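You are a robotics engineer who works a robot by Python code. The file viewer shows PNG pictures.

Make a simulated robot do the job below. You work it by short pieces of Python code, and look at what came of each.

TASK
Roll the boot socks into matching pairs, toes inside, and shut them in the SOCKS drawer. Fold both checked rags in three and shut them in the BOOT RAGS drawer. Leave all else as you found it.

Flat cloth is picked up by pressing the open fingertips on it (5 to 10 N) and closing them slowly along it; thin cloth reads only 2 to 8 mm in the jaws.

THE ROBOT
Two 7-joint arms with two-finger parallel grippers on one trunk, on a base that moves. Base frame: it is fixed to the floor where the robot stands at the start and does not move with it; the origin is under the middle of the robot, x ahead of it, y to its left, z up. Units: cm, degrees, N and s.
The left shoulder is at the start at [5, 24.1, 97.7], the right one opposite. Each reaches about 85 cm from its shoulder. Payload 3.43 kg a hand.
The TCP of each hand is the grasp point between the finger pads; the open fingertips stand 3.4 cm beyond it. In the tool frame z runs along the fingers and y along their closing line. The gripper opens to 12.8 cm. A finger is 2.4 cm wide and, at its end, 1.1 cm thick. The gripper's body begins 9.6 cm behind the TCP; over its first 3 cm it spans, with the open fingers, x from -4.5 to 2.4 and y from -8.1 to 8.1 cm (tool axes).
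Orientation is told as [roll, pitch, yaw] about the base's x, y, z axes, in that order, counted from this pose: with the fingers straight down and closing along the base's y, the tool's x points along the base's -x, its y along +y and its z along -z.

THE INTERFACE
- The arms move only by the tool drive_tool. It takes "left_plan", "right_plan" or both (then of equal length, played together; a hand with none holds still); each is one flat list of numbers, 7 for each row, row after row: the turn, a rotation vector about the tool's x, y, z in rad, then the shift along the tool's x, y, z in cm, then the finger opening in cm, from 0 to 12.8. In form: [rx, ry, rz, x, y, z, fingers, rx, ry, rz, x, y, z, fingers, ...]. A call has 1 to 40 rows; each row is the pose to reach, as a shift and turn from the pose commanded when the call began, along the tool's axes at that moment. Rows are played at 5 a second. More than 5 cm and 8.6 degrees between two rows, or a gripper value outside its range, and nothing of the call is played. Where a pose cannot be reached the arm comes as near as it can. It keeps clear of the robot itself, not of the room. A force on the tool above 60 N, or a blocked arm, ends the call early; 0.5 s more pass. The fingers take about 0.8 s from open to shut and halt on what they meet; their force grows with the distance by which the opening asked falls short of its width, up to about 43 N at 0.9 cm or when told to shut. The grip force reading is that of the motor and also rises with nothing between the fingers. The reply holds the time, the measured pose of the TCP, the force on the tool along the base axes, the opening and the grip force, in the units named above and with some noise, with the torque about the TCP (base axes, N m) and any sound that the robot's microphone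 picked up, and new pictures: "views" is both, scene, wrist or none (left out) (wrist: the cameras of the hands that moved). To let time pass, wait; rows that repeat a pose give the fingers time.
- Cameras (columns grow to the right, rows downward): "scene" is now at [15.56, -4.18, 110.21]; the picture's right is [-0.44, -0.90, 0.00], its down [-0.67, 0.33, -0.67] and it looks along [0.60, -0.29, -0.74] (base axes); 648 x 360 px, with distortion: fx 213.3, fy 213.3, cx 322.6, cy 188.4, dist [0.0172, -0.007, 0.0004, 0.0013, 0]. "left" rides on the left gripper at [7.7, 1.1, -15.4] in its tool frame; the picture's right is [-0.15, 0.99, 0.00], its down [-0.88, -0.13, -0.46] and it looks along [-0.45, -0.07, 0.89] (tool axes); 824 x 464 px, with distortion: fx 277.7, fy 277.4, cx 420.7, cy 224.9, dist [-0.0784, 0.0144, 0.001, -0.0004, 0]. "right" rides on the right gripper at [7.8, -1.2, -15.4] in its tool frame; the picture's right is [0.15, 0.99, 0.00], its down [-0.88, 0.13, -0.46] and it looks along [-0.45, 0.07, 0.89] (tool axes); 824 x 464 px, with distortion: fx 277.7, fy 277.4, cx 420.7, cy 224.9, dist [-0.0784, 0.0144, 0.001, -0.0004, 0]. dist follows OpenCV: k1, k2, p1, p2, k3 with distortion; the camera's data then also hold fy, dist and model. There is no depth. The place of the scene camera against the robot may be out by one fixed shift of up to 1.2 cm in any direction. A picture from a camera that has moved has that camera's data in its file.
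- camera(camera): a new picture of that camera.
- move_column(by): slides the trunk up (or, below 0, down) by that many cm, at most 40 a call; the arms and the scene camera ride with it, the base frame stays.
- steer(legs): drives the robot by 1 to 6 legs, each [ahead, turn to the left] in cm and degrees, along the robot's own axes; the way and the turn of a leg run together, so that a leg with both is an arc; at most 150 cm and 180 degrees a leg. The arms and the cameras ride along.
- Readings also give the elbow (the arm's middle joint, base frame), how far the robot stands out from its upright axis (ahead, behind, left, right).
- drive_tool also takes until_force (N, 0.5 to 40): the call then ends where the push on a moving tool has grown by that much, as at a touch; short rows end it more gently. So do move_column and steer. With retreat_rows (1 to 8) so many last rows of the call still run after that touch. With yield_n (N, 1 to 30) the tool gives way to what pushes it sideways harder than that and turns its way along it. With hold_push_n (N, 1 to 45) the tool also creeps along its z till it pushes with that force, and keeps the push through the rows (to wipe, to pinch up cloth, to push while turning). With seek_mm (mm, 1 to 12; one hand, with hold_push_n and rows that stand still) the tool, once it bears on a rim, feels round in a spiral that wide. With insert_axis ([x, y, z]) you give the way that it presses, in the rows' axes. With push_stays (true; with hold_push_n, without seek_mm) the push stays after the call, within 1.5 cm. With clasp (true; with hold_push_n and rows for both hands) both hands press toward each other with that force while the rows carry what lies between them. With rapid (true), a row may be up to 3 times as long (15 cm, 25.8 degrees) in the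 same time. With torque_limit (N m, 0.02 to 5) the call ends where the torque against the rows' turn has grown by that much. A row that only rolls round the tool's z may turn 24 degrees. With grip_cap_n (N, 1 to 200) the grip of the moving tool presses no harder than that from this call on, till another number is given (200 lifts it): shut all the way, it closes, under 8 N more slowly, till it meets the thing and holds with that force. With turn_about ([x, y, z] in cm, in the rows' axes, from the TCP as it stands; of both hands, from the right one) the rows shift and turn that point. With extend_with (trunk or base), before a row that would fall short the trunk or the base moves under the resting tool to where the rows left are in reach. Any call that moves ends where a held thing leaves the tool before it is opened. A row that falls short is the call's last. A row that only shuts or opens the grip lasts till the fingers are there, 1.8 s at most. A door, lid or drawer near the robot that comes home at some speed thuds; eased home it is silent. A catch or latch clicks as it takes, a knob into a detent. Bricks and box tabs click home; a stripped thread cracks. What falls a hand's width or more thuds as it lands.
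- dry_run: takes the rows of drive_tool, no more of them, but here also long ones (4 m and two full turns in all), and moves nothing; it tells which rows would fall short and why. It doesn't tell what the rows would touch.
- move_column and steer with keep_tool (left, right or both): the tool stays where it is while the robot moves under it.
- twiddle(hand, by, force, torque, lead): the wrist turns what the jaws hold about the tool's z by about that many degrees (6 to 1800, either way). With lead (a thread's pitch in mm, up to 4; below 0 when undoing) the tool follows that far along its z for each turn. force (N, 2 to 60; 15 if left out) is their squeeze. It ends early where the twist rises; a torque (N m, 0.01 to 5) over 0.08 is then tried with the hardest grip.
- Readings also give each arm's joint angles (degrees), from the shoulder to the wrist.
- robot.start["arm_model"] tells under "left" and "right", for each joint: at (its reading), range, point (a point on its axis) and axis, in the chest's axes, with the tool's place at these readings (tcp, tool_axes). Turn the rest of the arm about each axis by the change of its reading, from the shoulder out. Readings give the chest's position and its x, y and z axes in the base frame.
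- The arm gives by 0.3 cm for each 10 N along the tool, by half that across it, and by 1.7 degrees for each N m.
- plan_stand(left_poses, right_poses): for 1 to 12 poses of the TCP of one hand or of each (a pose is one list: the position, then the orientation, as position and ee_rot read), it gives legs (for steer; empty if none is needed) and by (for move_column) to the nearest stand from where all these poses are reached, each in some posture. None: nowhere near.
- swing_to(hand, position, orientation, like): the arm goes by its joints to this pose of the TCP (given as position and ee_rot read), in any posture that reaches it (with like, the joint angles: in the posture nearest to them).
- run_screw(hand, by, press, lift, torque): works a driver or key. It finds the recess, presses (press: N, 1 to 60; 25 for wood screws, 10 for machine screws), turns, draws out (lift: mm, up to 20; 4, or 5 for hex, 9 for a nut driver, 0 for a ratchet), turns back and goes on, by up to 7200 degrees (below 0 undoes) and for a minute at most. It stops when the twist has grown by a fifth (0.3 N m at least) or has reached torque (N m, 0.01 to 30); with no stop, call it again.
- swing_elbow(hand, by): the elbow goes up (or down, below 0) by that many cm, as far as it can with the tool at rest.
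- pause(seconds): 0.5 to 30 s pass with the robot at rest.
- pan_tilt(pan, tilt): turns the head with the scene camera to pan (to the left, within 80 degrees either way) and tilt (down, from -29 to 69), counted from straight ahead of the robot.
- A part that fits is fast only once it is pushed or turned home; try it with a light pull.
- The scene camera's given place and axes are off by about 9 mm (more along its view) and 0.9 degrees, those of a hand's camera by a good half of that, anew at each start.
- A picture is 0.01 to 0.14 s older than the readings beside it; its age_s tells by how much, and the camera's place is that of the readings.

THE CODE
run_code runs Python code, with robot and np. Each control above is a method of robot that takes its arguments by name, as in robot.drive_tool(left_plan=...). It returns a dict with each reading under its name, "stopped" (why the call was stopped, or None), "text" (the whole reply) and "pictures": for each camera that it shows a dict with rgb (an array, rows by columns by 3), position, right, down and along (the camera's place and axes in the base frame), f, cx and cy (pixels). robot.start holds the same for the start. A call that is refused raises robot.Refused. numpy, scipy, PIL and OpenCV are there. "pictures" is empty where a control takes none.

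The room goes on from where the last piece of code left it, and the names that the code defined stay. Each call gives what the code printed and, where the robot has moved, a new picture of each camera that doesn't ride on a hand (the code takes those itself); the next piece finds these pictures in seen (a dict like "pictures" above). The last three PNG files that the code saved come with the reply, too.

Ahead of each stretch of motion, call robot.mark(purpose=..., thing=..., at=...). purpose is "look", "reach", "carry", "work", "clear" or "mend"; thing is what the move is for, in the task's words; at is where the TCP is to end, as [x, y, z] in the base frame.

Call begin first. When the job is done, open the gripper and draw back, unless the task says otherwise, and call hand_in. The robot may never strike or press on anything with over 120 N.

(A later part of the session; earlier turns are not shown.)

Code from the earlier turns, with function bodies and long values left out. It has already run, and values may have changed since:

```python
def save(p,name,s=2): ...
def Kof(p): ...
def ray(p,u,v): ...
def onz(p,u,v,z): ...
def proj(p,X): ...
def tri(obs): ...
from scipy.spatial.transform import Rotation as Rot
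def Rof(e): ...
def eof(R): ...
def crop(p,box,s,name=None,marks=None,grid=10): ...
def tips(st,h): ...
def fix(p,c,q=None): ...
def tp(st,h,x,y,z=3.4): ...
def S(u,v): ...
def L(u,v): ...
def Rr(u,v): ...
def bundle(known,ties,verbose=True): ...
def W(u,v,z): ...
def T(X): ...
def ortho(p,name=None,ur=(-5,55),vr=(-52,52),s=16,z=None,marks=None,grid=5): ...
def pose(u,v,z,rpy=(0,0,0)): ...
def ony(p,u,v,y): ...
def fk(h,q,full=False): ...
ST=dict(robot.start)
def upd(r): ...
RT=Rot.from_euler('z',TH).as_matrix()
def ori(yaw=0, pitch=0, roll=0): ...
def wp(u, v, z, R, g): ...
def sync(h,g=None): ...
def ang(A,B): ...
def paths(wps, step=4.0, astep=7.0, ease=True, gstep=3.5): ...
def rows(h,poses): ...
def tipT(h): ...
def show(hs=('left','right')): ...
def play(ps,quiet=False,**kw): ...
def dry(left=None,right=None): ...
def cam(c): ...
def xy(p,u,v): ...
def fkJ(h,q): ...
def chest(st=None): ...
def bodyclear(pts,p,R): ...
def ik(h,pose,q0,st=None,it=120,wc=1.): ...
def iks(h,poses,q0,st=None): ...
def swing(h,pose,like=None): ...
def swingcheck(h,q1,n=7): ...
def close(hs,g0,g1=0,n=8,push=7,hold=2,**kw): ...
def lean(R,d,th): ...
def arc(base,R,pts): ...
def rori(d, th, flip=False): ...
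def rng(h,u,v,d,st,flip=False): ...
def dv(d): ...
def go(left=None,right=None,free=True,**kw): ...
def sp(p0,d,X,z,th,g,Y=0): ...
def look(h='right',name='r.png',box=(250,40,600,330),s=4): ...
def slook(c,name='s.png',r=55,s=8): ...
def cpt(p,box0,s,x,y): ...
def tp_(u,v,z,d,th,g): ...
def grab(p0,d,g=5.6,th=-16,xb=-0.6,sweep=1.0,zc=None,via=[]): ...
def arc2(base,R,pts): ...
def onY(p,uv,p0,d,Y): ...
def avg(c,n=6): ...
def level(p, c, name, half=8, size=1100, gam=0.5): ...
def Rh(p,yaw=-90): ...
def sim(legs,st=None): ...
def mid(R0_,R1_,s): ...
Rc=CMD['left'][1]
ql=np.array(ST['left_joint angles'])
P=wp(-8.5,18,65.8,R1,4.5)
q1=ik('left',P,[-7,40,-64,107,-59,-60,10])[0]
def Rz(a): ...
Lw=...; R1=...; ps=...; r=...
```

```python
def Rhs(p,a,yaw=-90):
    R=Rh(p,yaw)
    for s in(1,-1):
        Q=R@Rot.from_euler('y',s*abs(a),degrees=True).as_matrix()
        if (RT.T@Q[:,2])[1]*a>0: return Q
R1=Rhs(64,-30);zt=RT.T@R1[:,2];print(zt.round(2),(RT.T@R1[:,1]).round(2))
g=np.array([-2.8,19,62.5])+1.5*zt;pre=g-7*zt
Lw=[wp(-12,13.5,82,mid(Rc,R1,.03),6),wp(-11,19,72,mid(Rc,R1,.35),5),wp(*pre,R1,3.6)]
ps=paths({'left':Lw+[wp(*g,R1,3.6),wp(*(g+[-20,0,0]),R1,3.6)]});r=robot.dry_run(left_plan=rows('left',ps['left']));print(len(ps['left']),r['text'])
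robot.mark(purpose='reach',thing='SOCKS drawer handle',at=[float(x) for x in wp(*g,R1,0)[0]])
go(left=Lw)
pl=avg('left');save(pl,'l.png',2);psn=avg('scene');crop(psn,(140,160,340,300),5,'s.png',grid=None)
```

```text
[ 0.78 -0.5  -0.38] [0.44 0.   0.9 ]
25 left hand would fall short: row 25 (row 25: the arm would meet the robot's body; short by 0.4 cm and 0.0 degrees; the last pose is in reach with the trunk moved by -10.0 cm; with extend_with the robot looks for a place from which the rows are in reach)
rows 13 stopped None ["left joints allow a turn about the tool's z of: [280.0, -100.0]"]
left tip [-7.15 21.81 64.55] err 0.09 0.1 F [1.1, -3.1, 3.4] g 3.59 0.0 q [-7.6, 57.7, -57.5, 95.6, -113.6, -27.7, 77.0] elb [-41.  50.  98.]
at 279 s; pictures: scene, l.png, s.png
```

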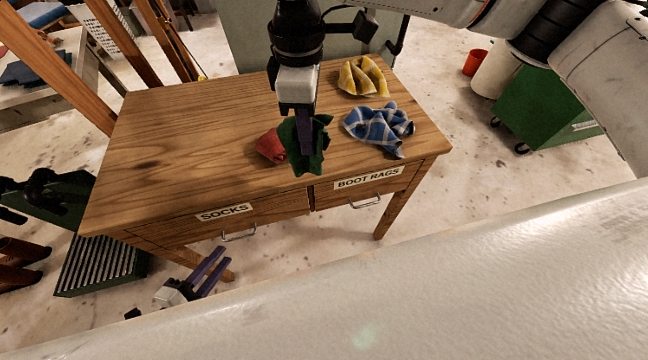

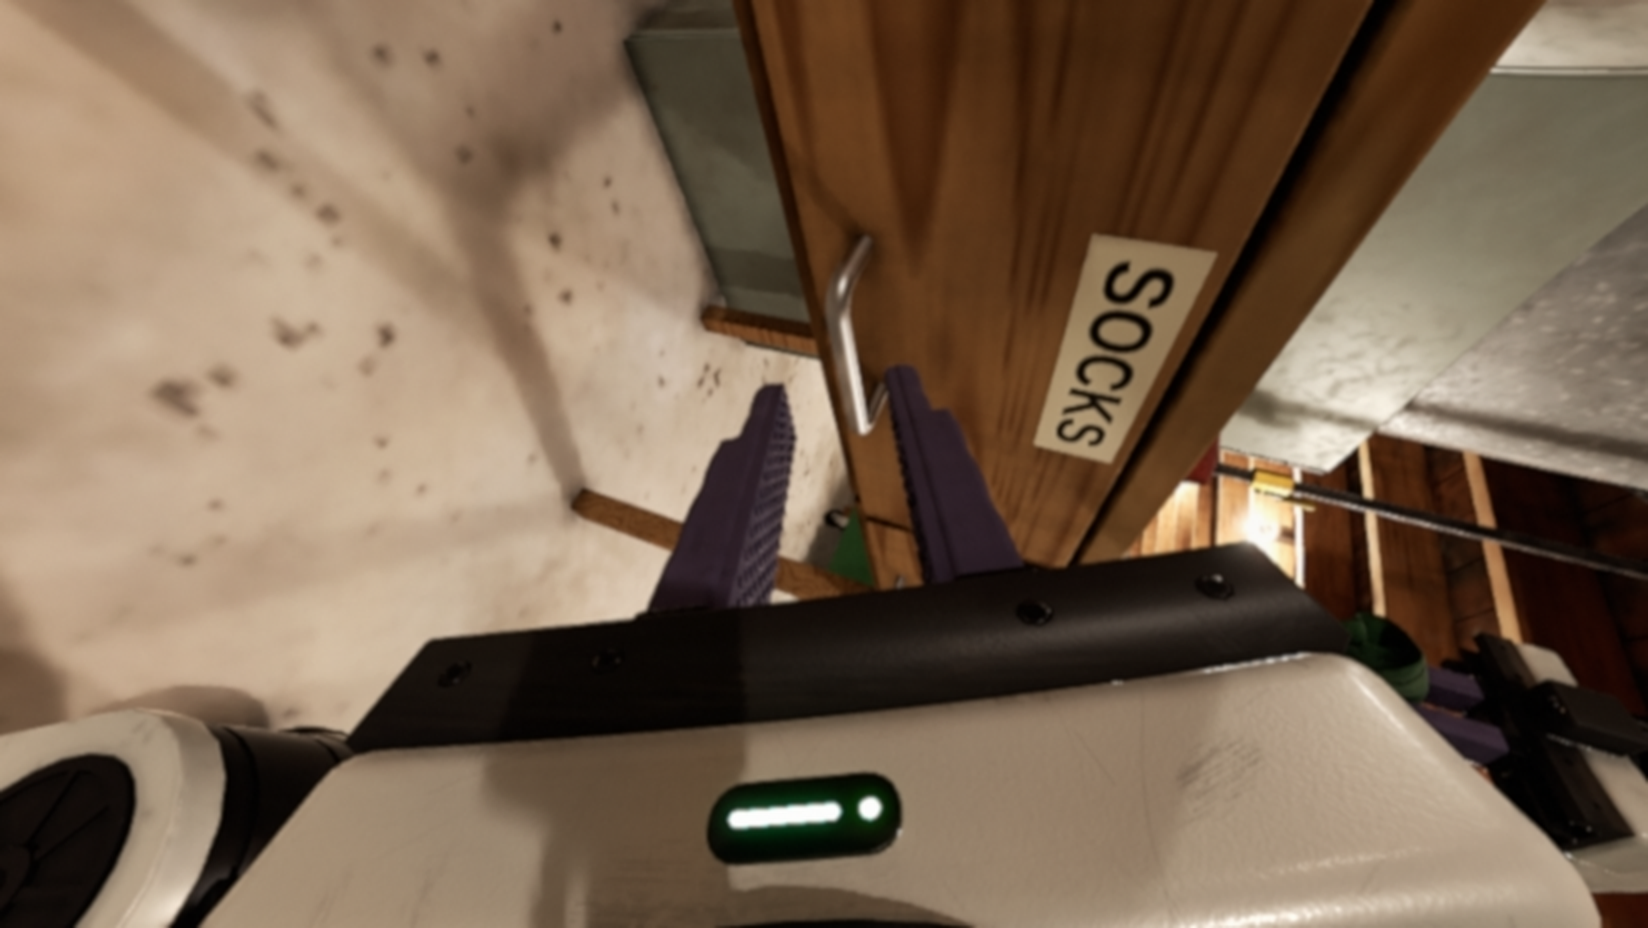

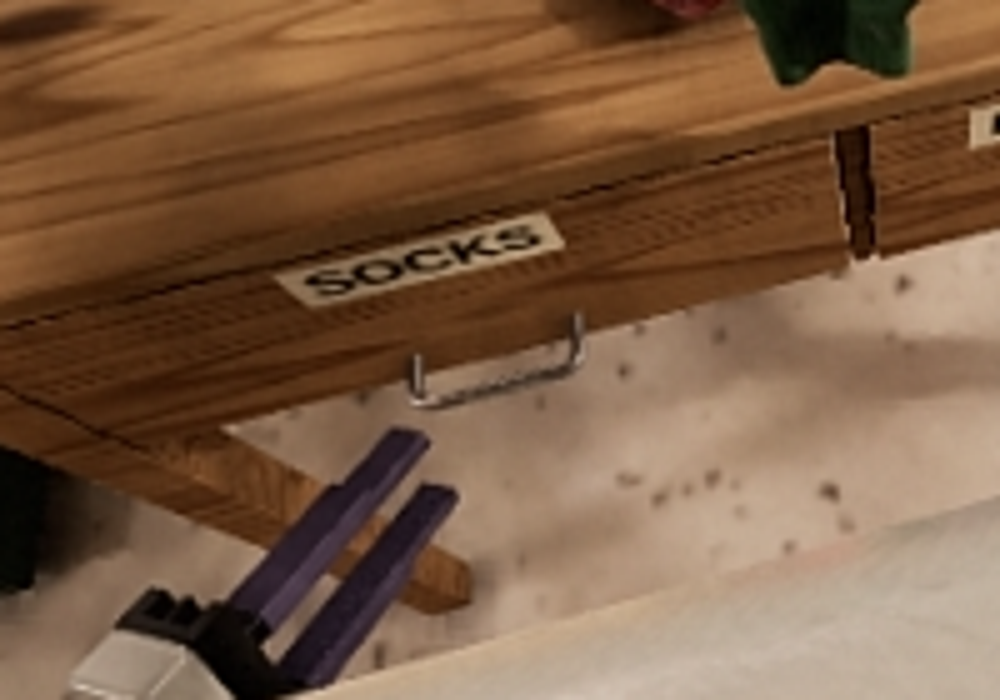

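```python
for (a,b),(c,d) in [((836,297),(420,403)),((865,432),(577,364)),((867,238),(417,355))]:
    X,e=tri([(pl,a/2-.25,b/2-.25),(psn,140+c/5-.4,160+d/5-.4)]);print(T(X).round(2),e)
for (a,b),(c,d) in [((1216,252),(274,273)),((1111,463),(565,247)),((1094,235),(306,308))]:
    X,e=tri([(pl,a/2-.25,b/2-.25),(psn,140+c/5-.4,160+d/5-.4)]);print(T(X).round(2),e)
```

```text
[-2.74 22.73 62.82] [0.03, 0.03]
[-2.85 13.21 63.06] [0.09, 0.09]
[ 0.61 22.95 62.83] [0.18, 0.18]
[ 0.54 24.89 75.86] [0.03, 0.03]
[-0.61 11.05 75.27] [1.09, 1.09]
[ 0.28 25.09 71.89] [0.11, 0.11]
at 279 s; pictures: none, as the robot has not moved
```

```python
g=np.array([-2.8,19.5,62.9])+1.5*zt
go(left=[wp(*g,R1,3.0)],step=2.5)
r=close(['left'],3.0,0,n=1,push=None,hold=1)
if ST['left_grip_width']>0.3:
    robot.mark(purpose='work',thing='SOCKS drawer',at=[float(x) for x in wp(*(g+[-19.5,0,0]),R1,0)[0]])
    go(left=[wp(*(g+[-19.5,0,0]),R1,0)],step=2.0,free=False,yield_n=8)
psn=avg('scene');save(psn,'s.png',2)
```

```text
rows 5 stopped None ["left joints allow a turn about the tool's z of: [280.0, -100.0]"]
left tip [-1.62 18.74 62.34] err 0.02 0.1 F [2.5, -3.6, 3.3] g 3.19 0.1 q [1.8, 48.5, -59.6, 86.5, -115.2, -22.3, 78.9] elb [-38.  46.  94.]
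rows 3 stopped None ["left joints allow a turn about the tool's z of: [280.0, -100.0]"]
left tip [-1.69 18.74 62.25] err 0.1 0.5 F [-0.3, -4.5, 3.0] g 0.97 42.6 q [1.8, 48.5, -59.7, 86.5, -115.1, -22.3, 79.1] elb [-38.  46.  94.]
rows 12 stopped None ["left joints allow a turn about the tool's z of: [270.0, -110.0]"]
left tip [-20.51  18.74  62.26] err 0.61 0.5 F [8.2, -7.4, -2.8] g 0.97 43.3 q [-22.1, 54.2, -62.5, 95.8, -115.5, -43.2, 66.9] elb [-47.  49.  97.]
at 285 s; pictures: scene, s.png
```

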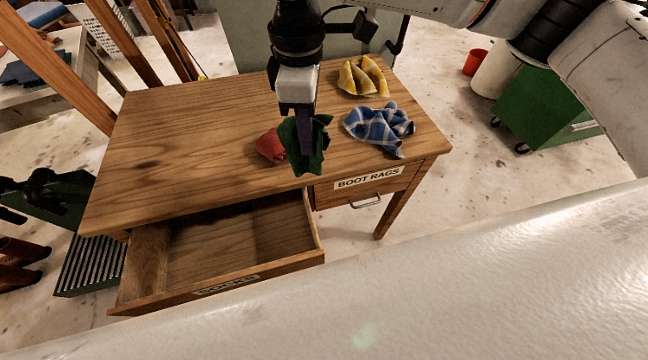

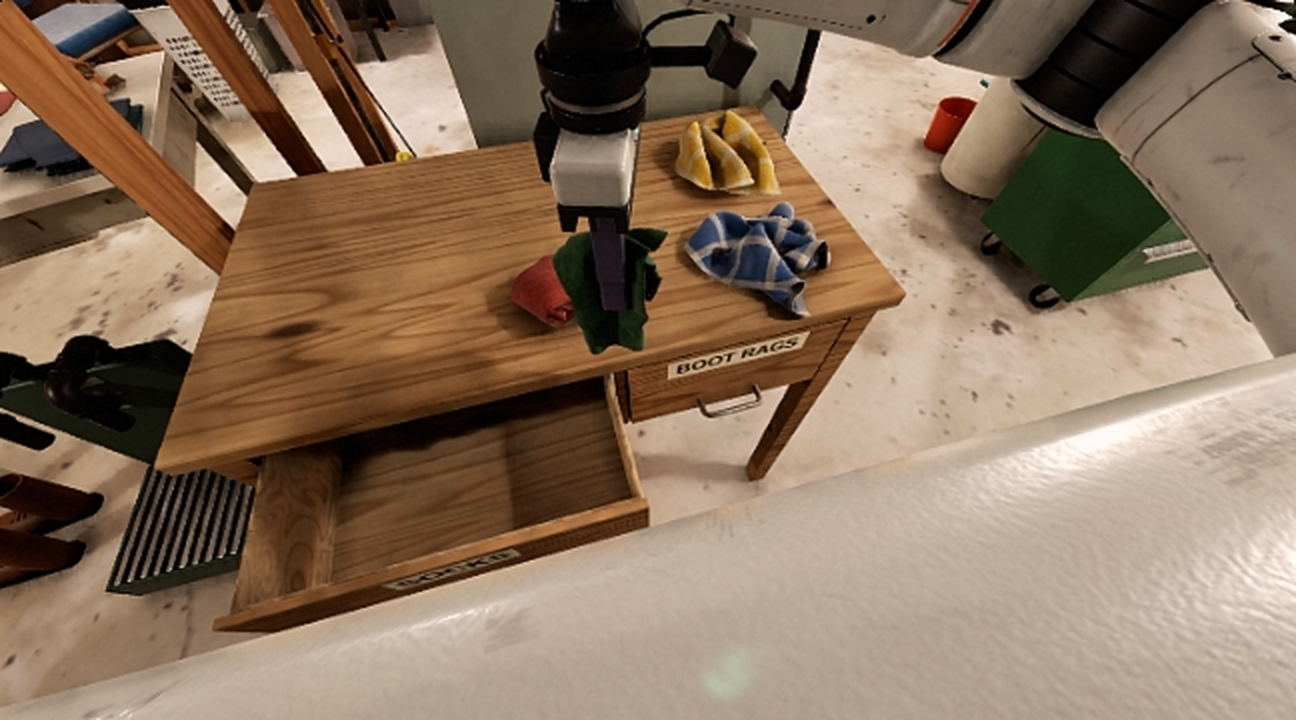

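```python
for nm,px,zs in[('left floor edge',(335,520),(61,62,63)),('left floor edge2',(341,470),(61,62,63)),('left wall top inner',(247,560),(72,73,74,75)),('right wall top inner',(622,450),(72,73,74,75)),('front top inner',(450,552),(76.5,)),('front right',(648,503),(76.5,)),('front left',(214,627),(76.5,))]:
    print(nm,[T(onz(psn,px[0]/2,px[1]/2,z)).round(1) for z in zs])
crop(psn,(250,90,360,190),9,'s.png',grid=None)
Rp=ori(22,3)
for vv in(22,20,18):
    Rw=[wp(-7,6,91,ori(45,2),1.7),wp(-8,vv-4,80,ori(28,3),1.7),wp(-8,vv-3.5,67,Rp,1.7),wp(-8.5,vv,62.5,Rp,1.7)]
    sync('right');ps=paths({'right':Rw});r=robot.dry_run(right_plan=rows('right',ps['right']));print(vv,len(ps['right']),r['text'])
```

```text
left floor edge [array([-3.6, 39.7, 61. ]), array([-4.1, 39.1, 62. ]), array([-4.5, 38.4, 63. ])]
left floor edge2 [array([ 4.4, 39.6, 61. ]), array([ 3.8, 39. , 62. ]), array([ 3.3, 38.4, 63. ])]
left wall top inner [array([-10.4,  42.4,  72. ]), array([-10.8,  41.6,  73. ]), array([-11.1,  40.8,  74. ]), array([-11.5,  40. ,  75. ])]
right wall top inner [array([-8.9, -3.7, 72. ]), array([-9.3, -3.7, 73. ]), array([-9.7, -3.7, 74. ]), array([-10.1,  -3.6,  75. ])]
front top inner [array([-17.2,  17.5,  76.5])]
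front right [array([-17.9,  -4.9,  76.5])]
front left [array([-18.1,  40.7,  76.5])]
22 15 right hand would fall short: row 9, 10, 11, 12, 13, 14, 15 (row 9: the arm would meet the robot's body; short by 0.6 cm and 1.0 degrees; no clear posture reaches the last pose from here; it does with the tool turned by [23.0, -19.0, 1.0] degrees about the base axes; with extend_with the robot looks for a place from which the rows are in reach)
20 14 right hand would fall short: row 11, 12, 13, 14 (row 11: the arm would meet the robot's body; short by 1.9 cm and 1.0 degrees; no clear posture reaches the last pose from here; it does with the tool turned by [12.0, -9.0, 1.0] degrees about the base axes; with extend_with the robot looks for a place from which the rows are in reach)
18 14 right hand would fall short: row 13, 14 (row 13: the arm would meet the robot's body; short by 3.1 cm and 0.0 degrees; the last pose is in reach with the trunk moved by -25.0 cm; with extend_with the robot looks for a place from which the rows are in reach)
at 285 s; pictures: scene, s.png
```

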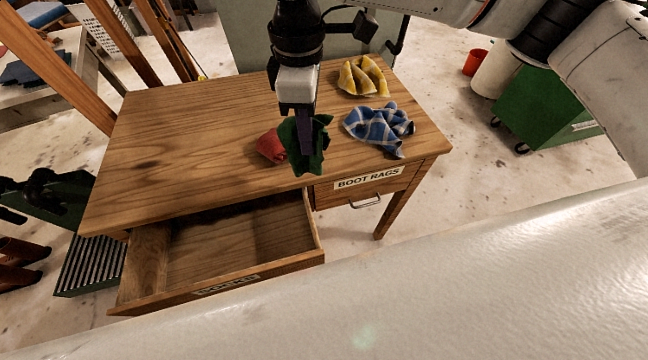

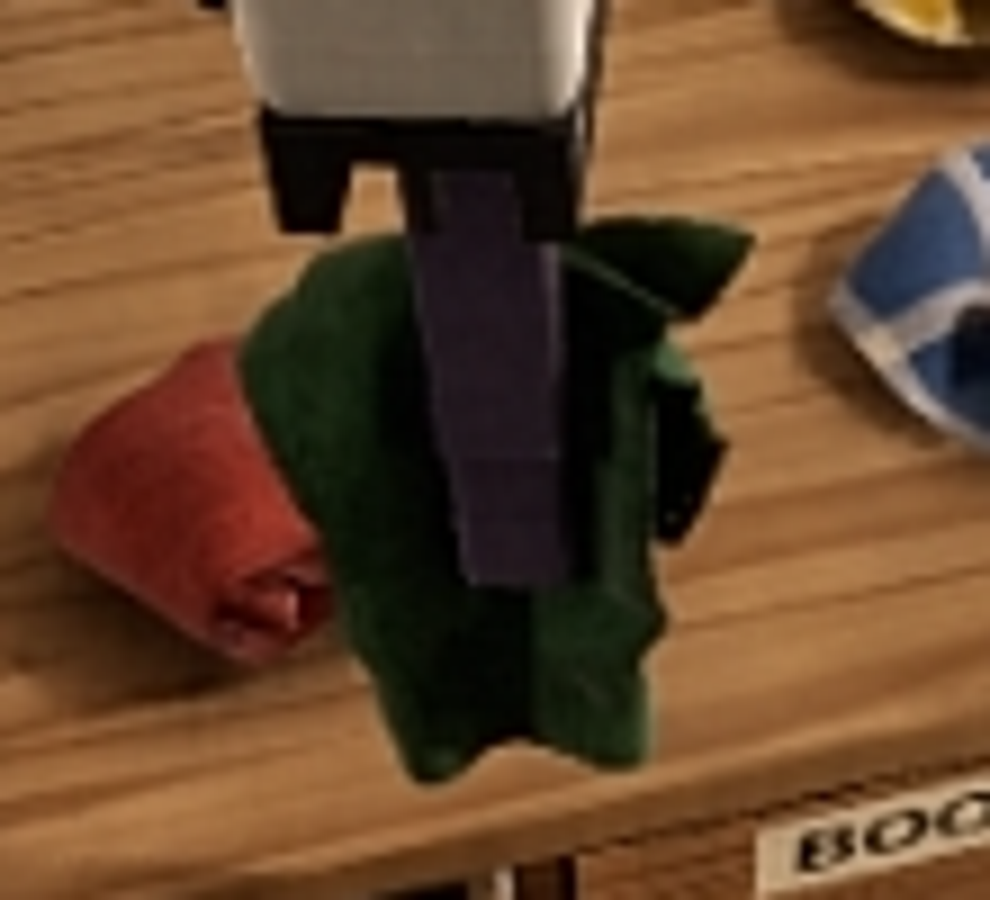

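```python
Rp=rori(-70,14)
Rw=[wp(-7,4,93,rori(-42,4),1.7),wp(-8,12,82,rori(-62,10),1.7),wp(-7.3,14,69,Rp,1.7),wp(-8.1,16.7,66.8,Rp,1.7),wp(-8.8,19,64.8,Rp,1.7),wp(-9,19.8,62.9,Rp,1.7)]
sync('right');ps=paths({'right':Rw});r=robot.dry_run(right_plan=rows('right',ps['right']));print(len(ps['right']),r['text'])
if 'fall short' not in r['text']:
    robot.mark(purpose='carry',thing='green boot socks into the SOCKS drawer',at=[float(x) for x in Rw[-1][0]])
    go(right=Rw[:3],step=3.5)
    psn=avg('scene');crop(psn,(180,150,340,300),6,'s.png',grid=None);pr=avg('right');save(pr,'r.png',2)
```

```text
14 right hand would fall short: row 13, 14 (row 13: the arm would meet the robot's body; short by 0.4 cm and 0.0 degrees; the last pose is in reach with the trunk moved by -5.0 cm; with extend_with the robot looks for a place from which the rows are in reach)
at 285 s; pictures: scene
```

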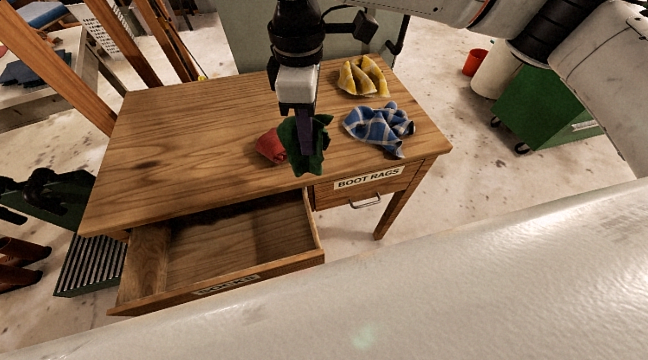

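```python
Rp=rori(-70,19)
Rw=[wp(-7,4,93,rori(-42,5),1.7),wp(-8,12,82,rori(-62,13),1.7),wp(-7,14,69,Rp,1.7),wp(-7.8,16.7,66.8,Rp,1.7),wp(-8.5,19,64.8,Rp,1.7),wp(-8.7,19.8,62.9,Rp,1.7)]
sync('right');ps=paths({'right':Rw});r=robot.dry_run(right_plan=rows('right',ps['right']));print(len(ps['right']),r['text'])
if 'fall short' not in r['text']:
    robot.mark(purpose='carry',thing='green boot socks into the SOCKS drawer',at=[float(x) for x in Rw[-1][0]])
    go(right=Rw[:3],step=3.5)
    psn=avg('scene');crop(psn,(180,150,340,300),6,'s.png',grid=None);pr=avg('right');save(pr,'r.png',2)
```

```text
14 every row is in reach
rows 13 stopped None ["right joints allow a turn about the tool's z of: [140.0, -220.0]"]
right tip [-6.96 14.01 69.05] err 0.08 0.3 F [0.7, 0.8, 0.0] g 1.92 13.1 q [62.8, 0.2, -94.0, 72.7, 76.7, -63.5, 51.7] elb [-13. -22. 101.]
at 289 s; pictures: scene, s.png, r.png
```

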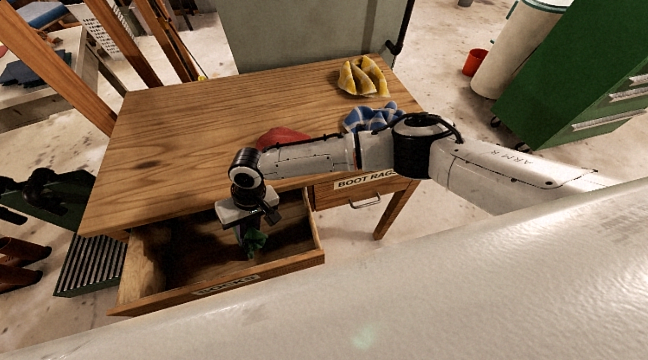

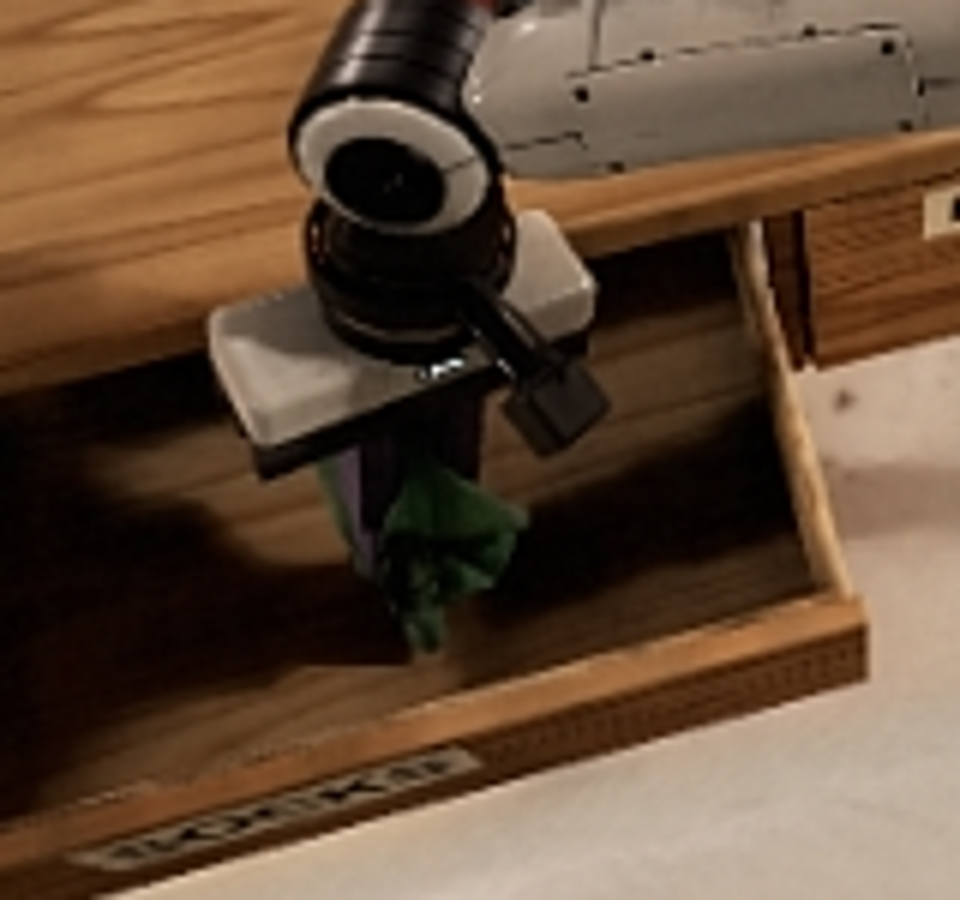

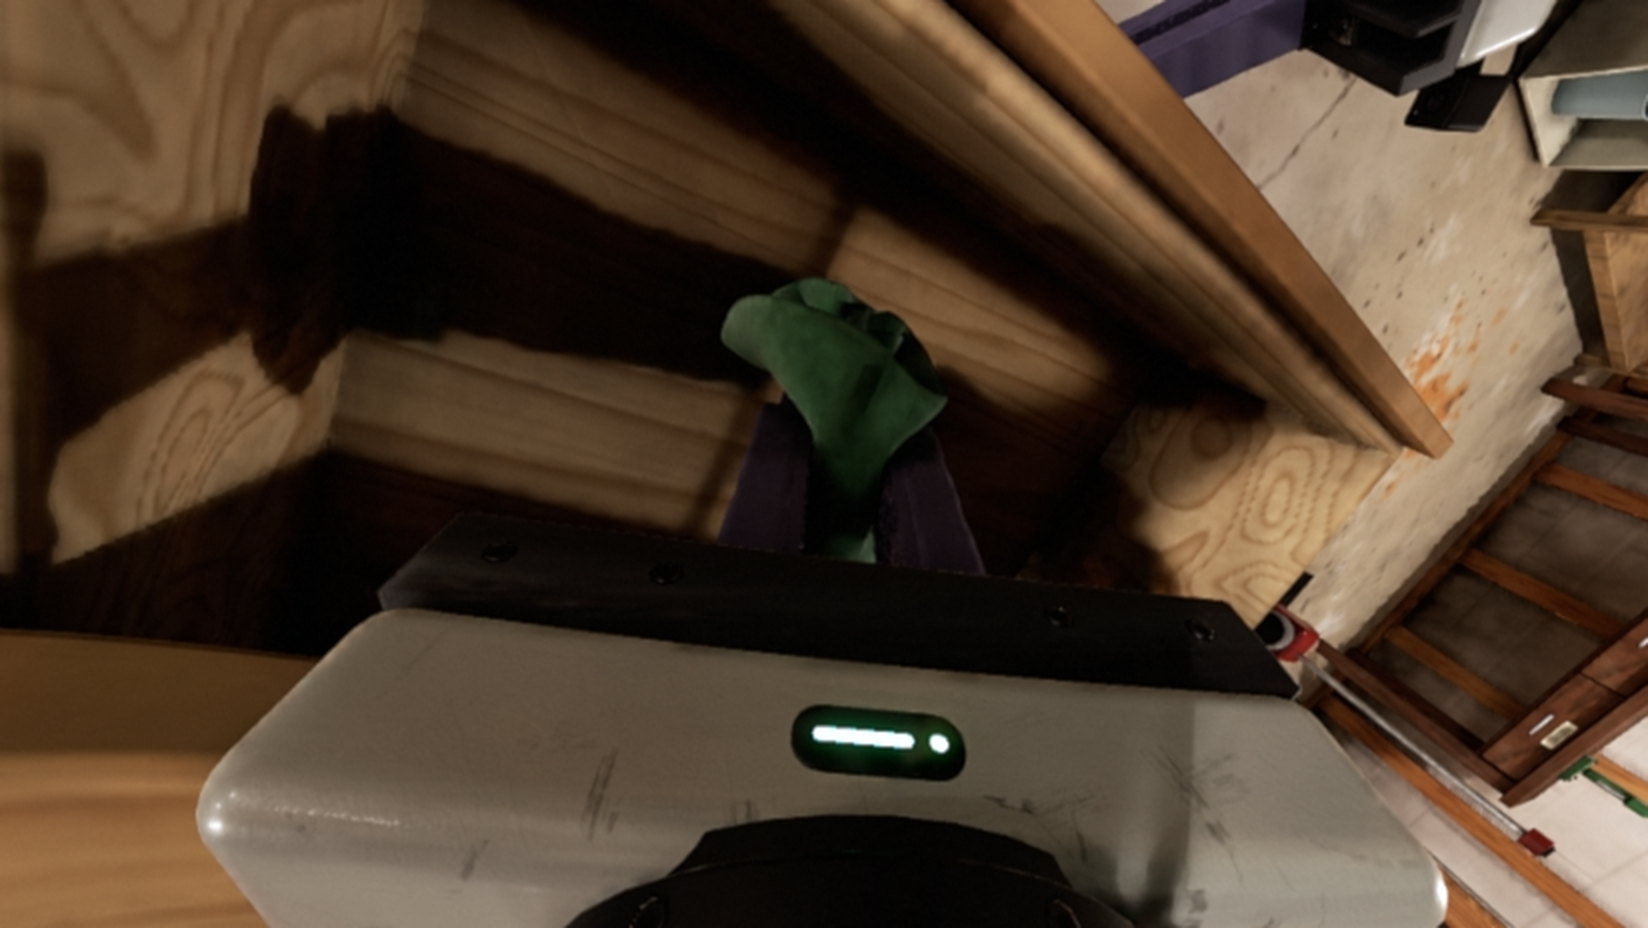

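```python
def onv(p,x,y,v):
    o,d=ray(p,x,y);o=T(o);d=RT.T@d;return (o+d*(v-o[1])/d[1]).round(1)
a=onv(pr,345/2,340/2,-3.6);b=onv(pr,410/2,80/2,-3.6);print(a,b)
ZD=(a[2]+b[2])/2;print(ZD)
ZD=float(np.clip(ZD,61,62.5))
go(right=[wp(-7.1,14.3,ZD+5.7,Rp,1.7),wp(-7.8,16.9,ZD+4.2,Rp,1.7),wp(-8.5,19.2,ZD+2.6,Rp,1.7),wp(-8.7,19.9,ZD+1.3,Rp,1.7)],step=1.6)
psn=avg('scene');crop(psn,(180,170,300,300),7,'s.png',grid=None);look('right','r.png',box=(280,80,560,300),s=4)
```

```text
[ 0.6 -3.6 60.5] [-10.1  -3.6  59.8]
60.15
rows 8 stopped None ["right joints allow a turn about the tool's z of: [0.0, -220.0]"]
right tip [-8.63 19.9  62.33] err 0.07 0.3 F [0.0, 0.4, 1.5] g 1.92 12.7 q [54.2, -13.8, -95.6, 50.9, 73.7, -57.3, 45.2] elb [-16. -15.  98.]
at 291 s; pictures: scene, s.png, r.png
```

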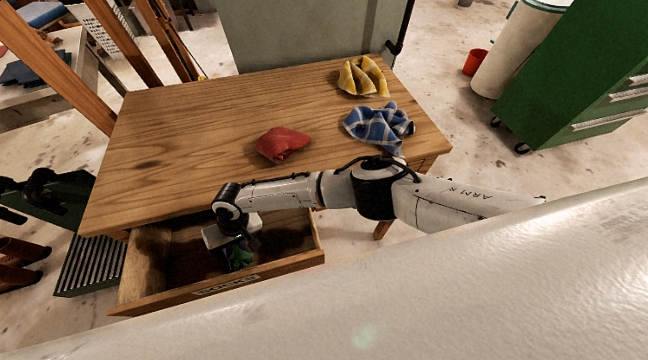

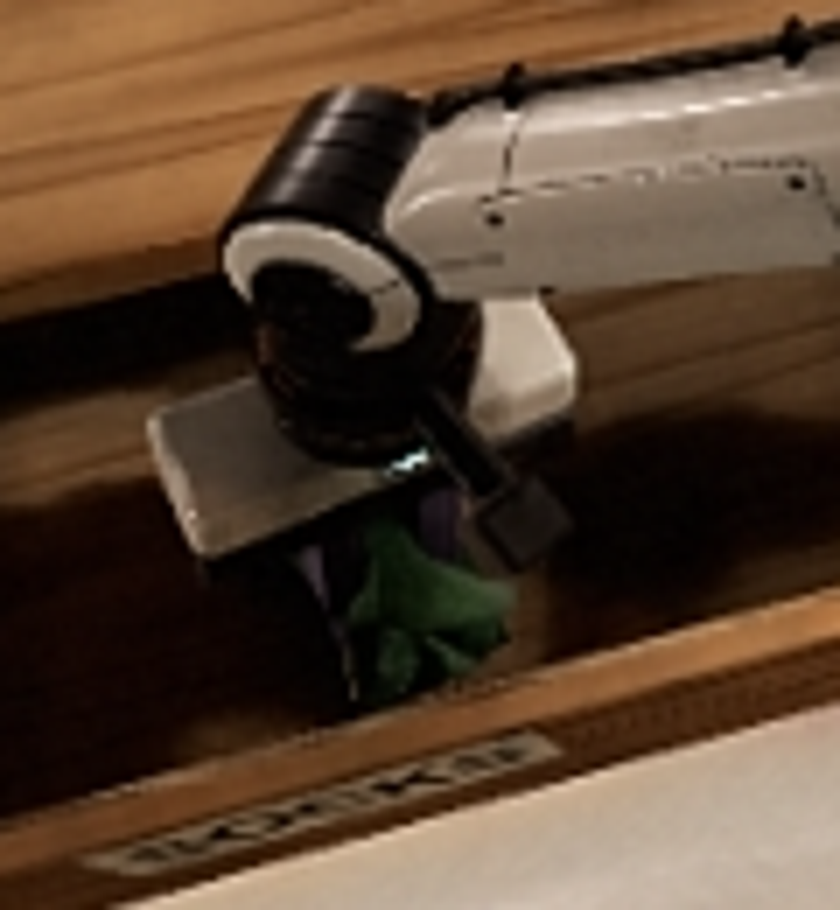

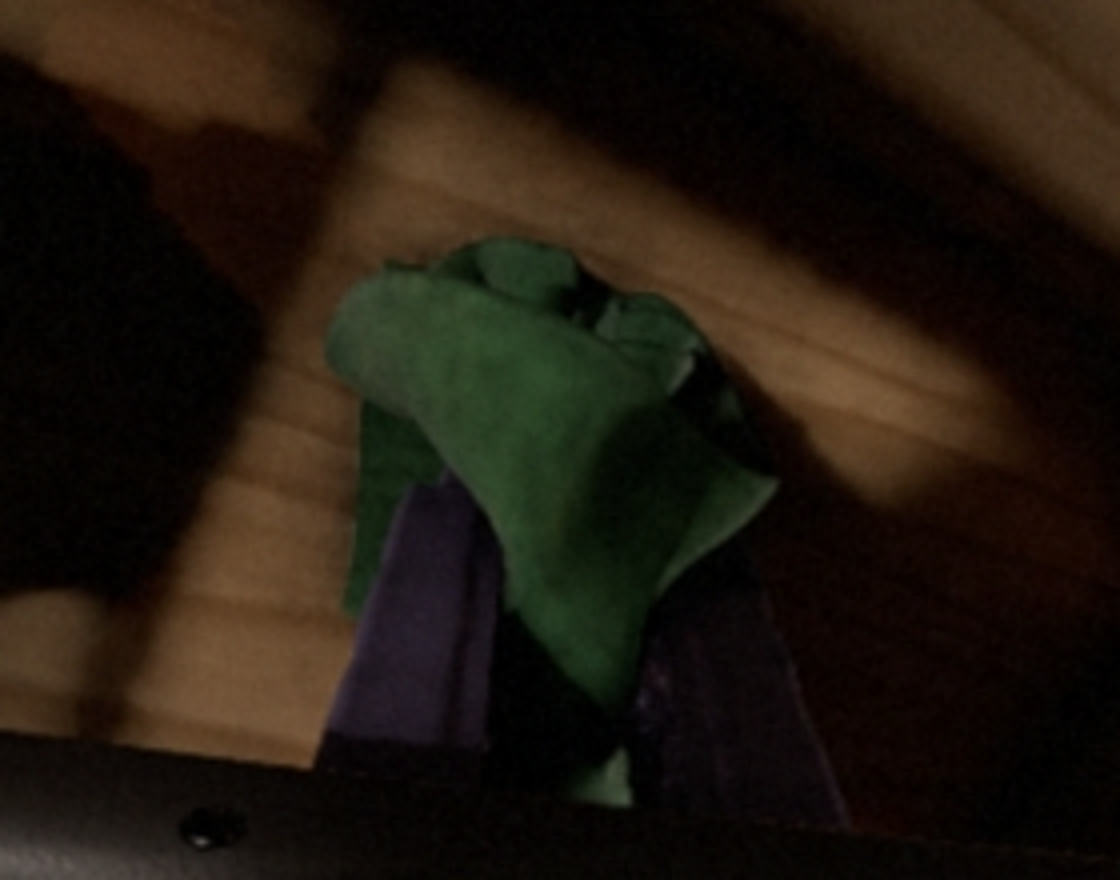

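```python
robot.mark(purpose='clear',thing='green boot socks',at=[float(x) for x in W(-8,16,78)])
go(right=[wp(-8.6,19.7,63.1,Rp,5),wp(-8.4,19.2,64.3,Rp,9),wp(-7.6,17,72,rori(-68,17),10.5)],step=2.5,gstep=1.4)
look('right','r.png',box=(280,60,560,300),s=4);psn=avg('scene');crop(psn,(180,170,300,300),7,'s.png',grid=None)
```

```text
rows 10 stopped None ["right joints allow a turn about the tool's z of: [120.0, -220.0]"]
right tip [-7.65 17.03 72.01] err 0.07 0.2 F [1.4, 1.4, 0.4] g 10.34 0.1 q [65.0, -5.6, -92.4, 70.9, 76.1, -68.2, 53.9] elb [-13. -19. 103.]
at 294 s; pictures: scene, r.png, s.png
```

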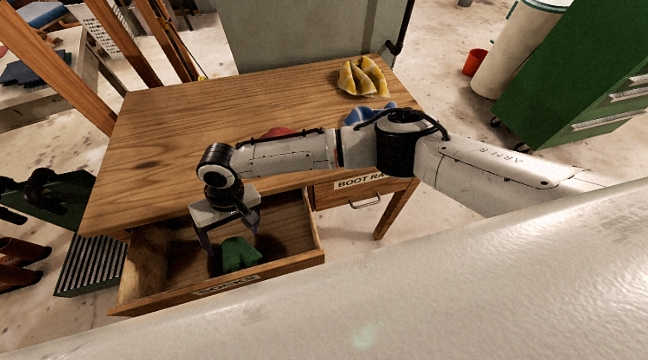

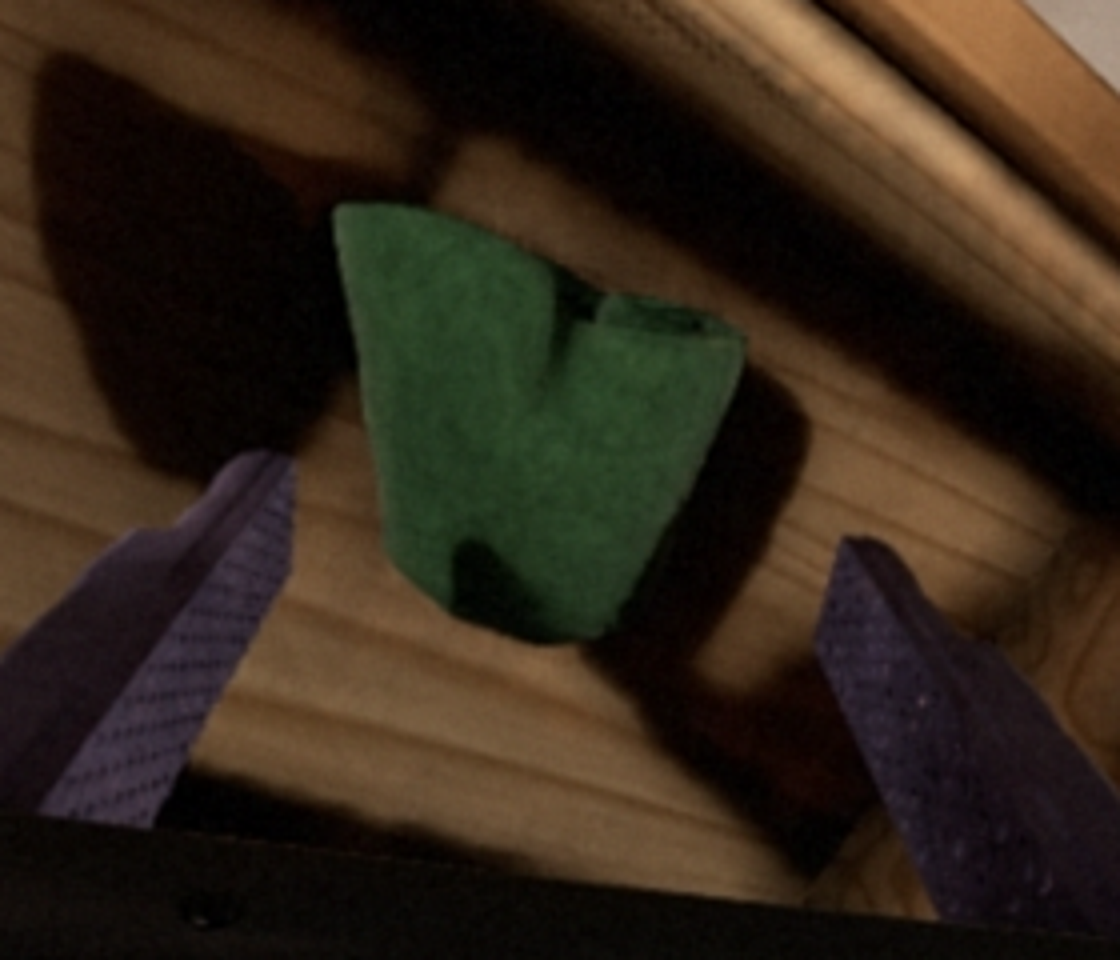

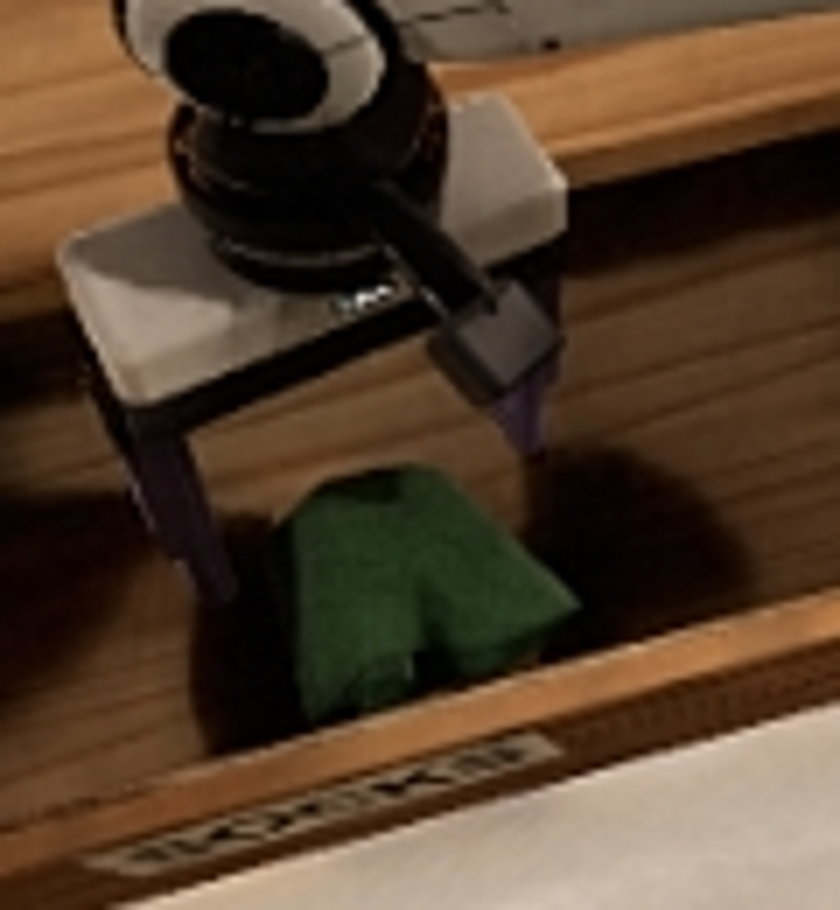

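```python
Rg=ori(35,15);zt_=RT.T@Rg[:,2];c0=np.array([13.3,-0.4,80.6])
Rw=[wp(-7,12,85,rori(-64,10),12),wp(2,3,92,ori(33,11),12.8),wp(*(c0-9*zt_),Rg,12.8)]
sync('right');ps=paths({'right':Rw+[wp(*c0,Rg,12.8)]});r=robot.dry_run(right_plan=rows('right',ps['right']));print(len(ps['right']),r['text'])
if 'fall short' not in r['text']:
    robot.mark(purpose='reach',thing='red boot socks',at=[float(x) for x in wp(*c0,Rg,0)[0]])
    go(right=Rw)
    pr=avg('right');ortho(pr,'r.png',ur=(-2,28),vr=(-16,14),s=30,z=82,marks=[c0,c0+[3.67,-5.24,0],c0-[3.67,-5.24,0]]);look('right','c.png',box=(280,60,560,300),s=4)
```

```text
14 every row is in reach
rows 12 stopped None ["right joints allow a turn about the tool's z of: [150.0, -200.0]"]
right tip [11.41 -1.77 89.19] err 0.1 0.3 F [-0.7, 1.0, 0.2] g 12.53 0.1 q [86.6, 17.1, -85.2, 79.6, 79.1, -79.9, 27.5] elb [-10. -31. 114.]
at 297 s; pictures: scene, r.png, c.png
```

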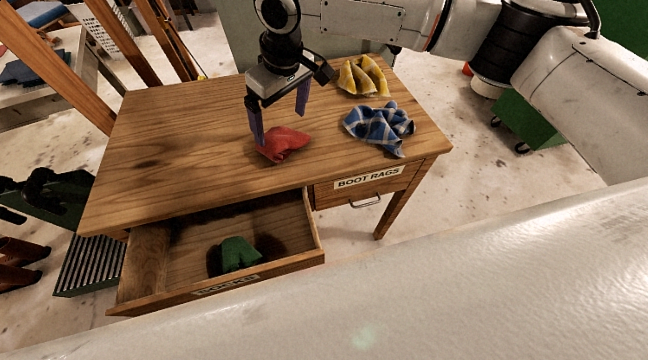

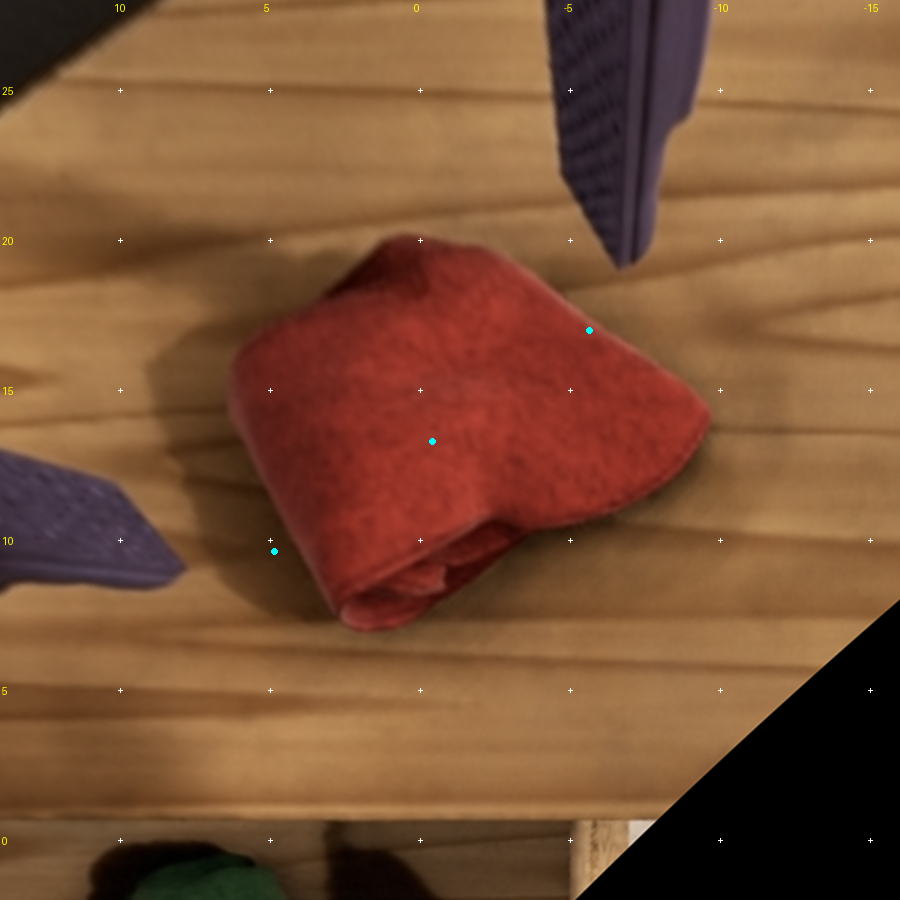

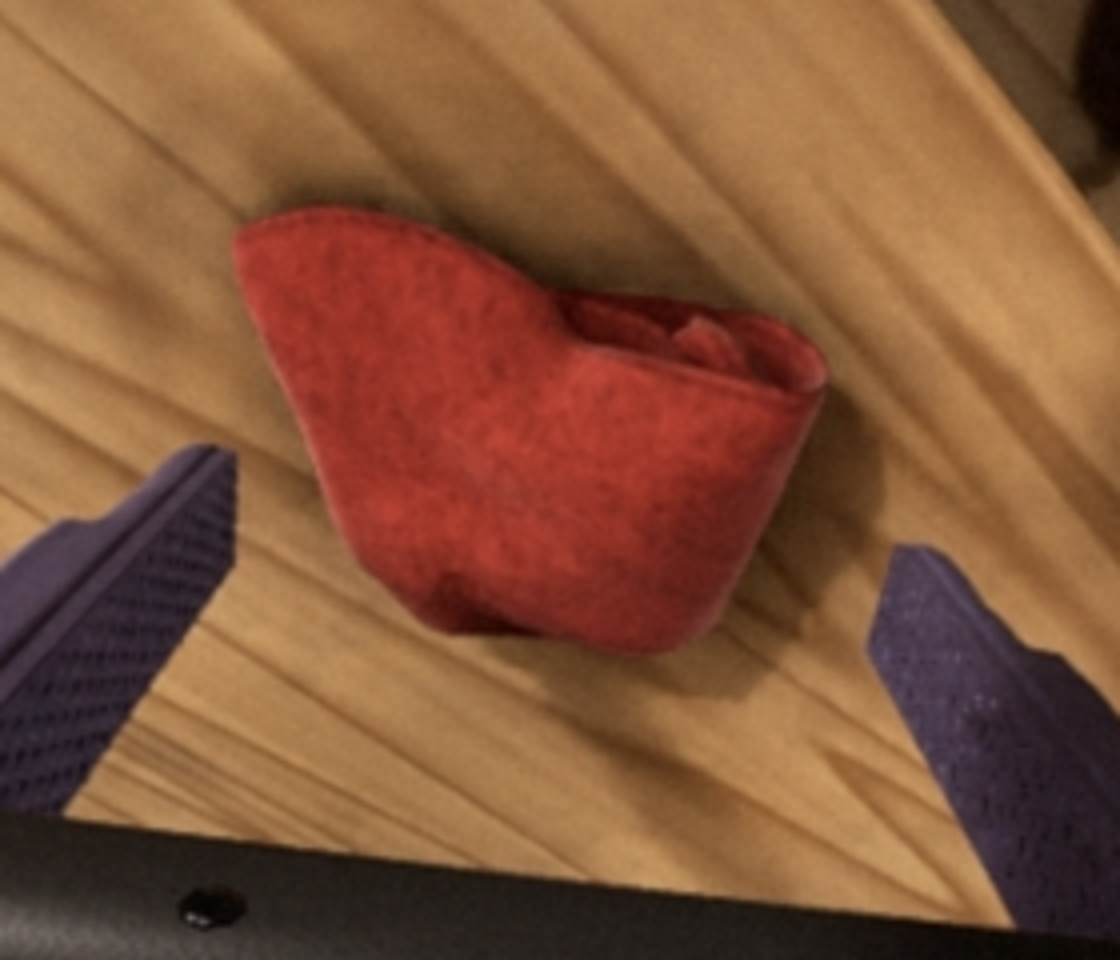

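```python
Rg=ori(36,15);c0=np.array([14.2,-0.5,80.6])
go(right=[wp(*(c0-4.5*zt_),Rg,12.8),wp(*c0,Rg,12.8)],step=3)
r=close(['right'],12.8,1.8,n=7,push=None,hold=1)
if r['stopped']:
    sync('right',ST['right_grip_width']);r=close(['right'],ST['right_grip_width'],1.8,n=1,push=None,hold=0)
robot.mark(purpose='carry',thing='red boot socks into the SOCKS drawer',at=[float(x) for x in W(-8.5,7,66)])
go(right=[wp(13,-0.8,86,Rg,1.8),wp(5,0,92,ori(33,11),1.8)],step=3)
look('right','r.png',box=(280,60,560,300),s=4);psn=avg('scene');crop(psn,(220,70,360,210),7,'s.png',grid=None)
```

```text
rows 5 stopped None ["right joints allow a turn about the tool's z of: [180.0, -190.0]"]
right tip [14.13 -0.43 80.68] err 0.12 0.3 F [1.3, 0.0, 2.0] g 12.53 0.3 q [78.9, 11.0, -88.7, 66.1, 75.3, -70.8, 20.1] elb [-10. -28. 110.]
rows 9 stopped None ["right joints allow a turn about the tool's z of: [180.0, -190.0]"]
right tip [14.06 -0.43 80.71] err 0.19 0.4 F [1.8, 1.3, 3.0] g 2.27 19.8 q [78.7, 11.5, -88.5, 67.0, 74.8, -70.6, 20.8] elb [-10. -28. 110.]
rows 7 stopped None ["right joints allow a turn about the tool's z of: [130.0, -210.0]"]
right tip [ 5.09  0.01 91.96] err 0.11 0.4 F [0.3, 1.4, -1.1] g 2.27 19.3 q [89.3, 15.9, -84.0, 88.8, 82.3, -87.6, 39.1] elb [-10. -31. 116.]
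at 311 s; pictures: scene, r.png, s.png
```

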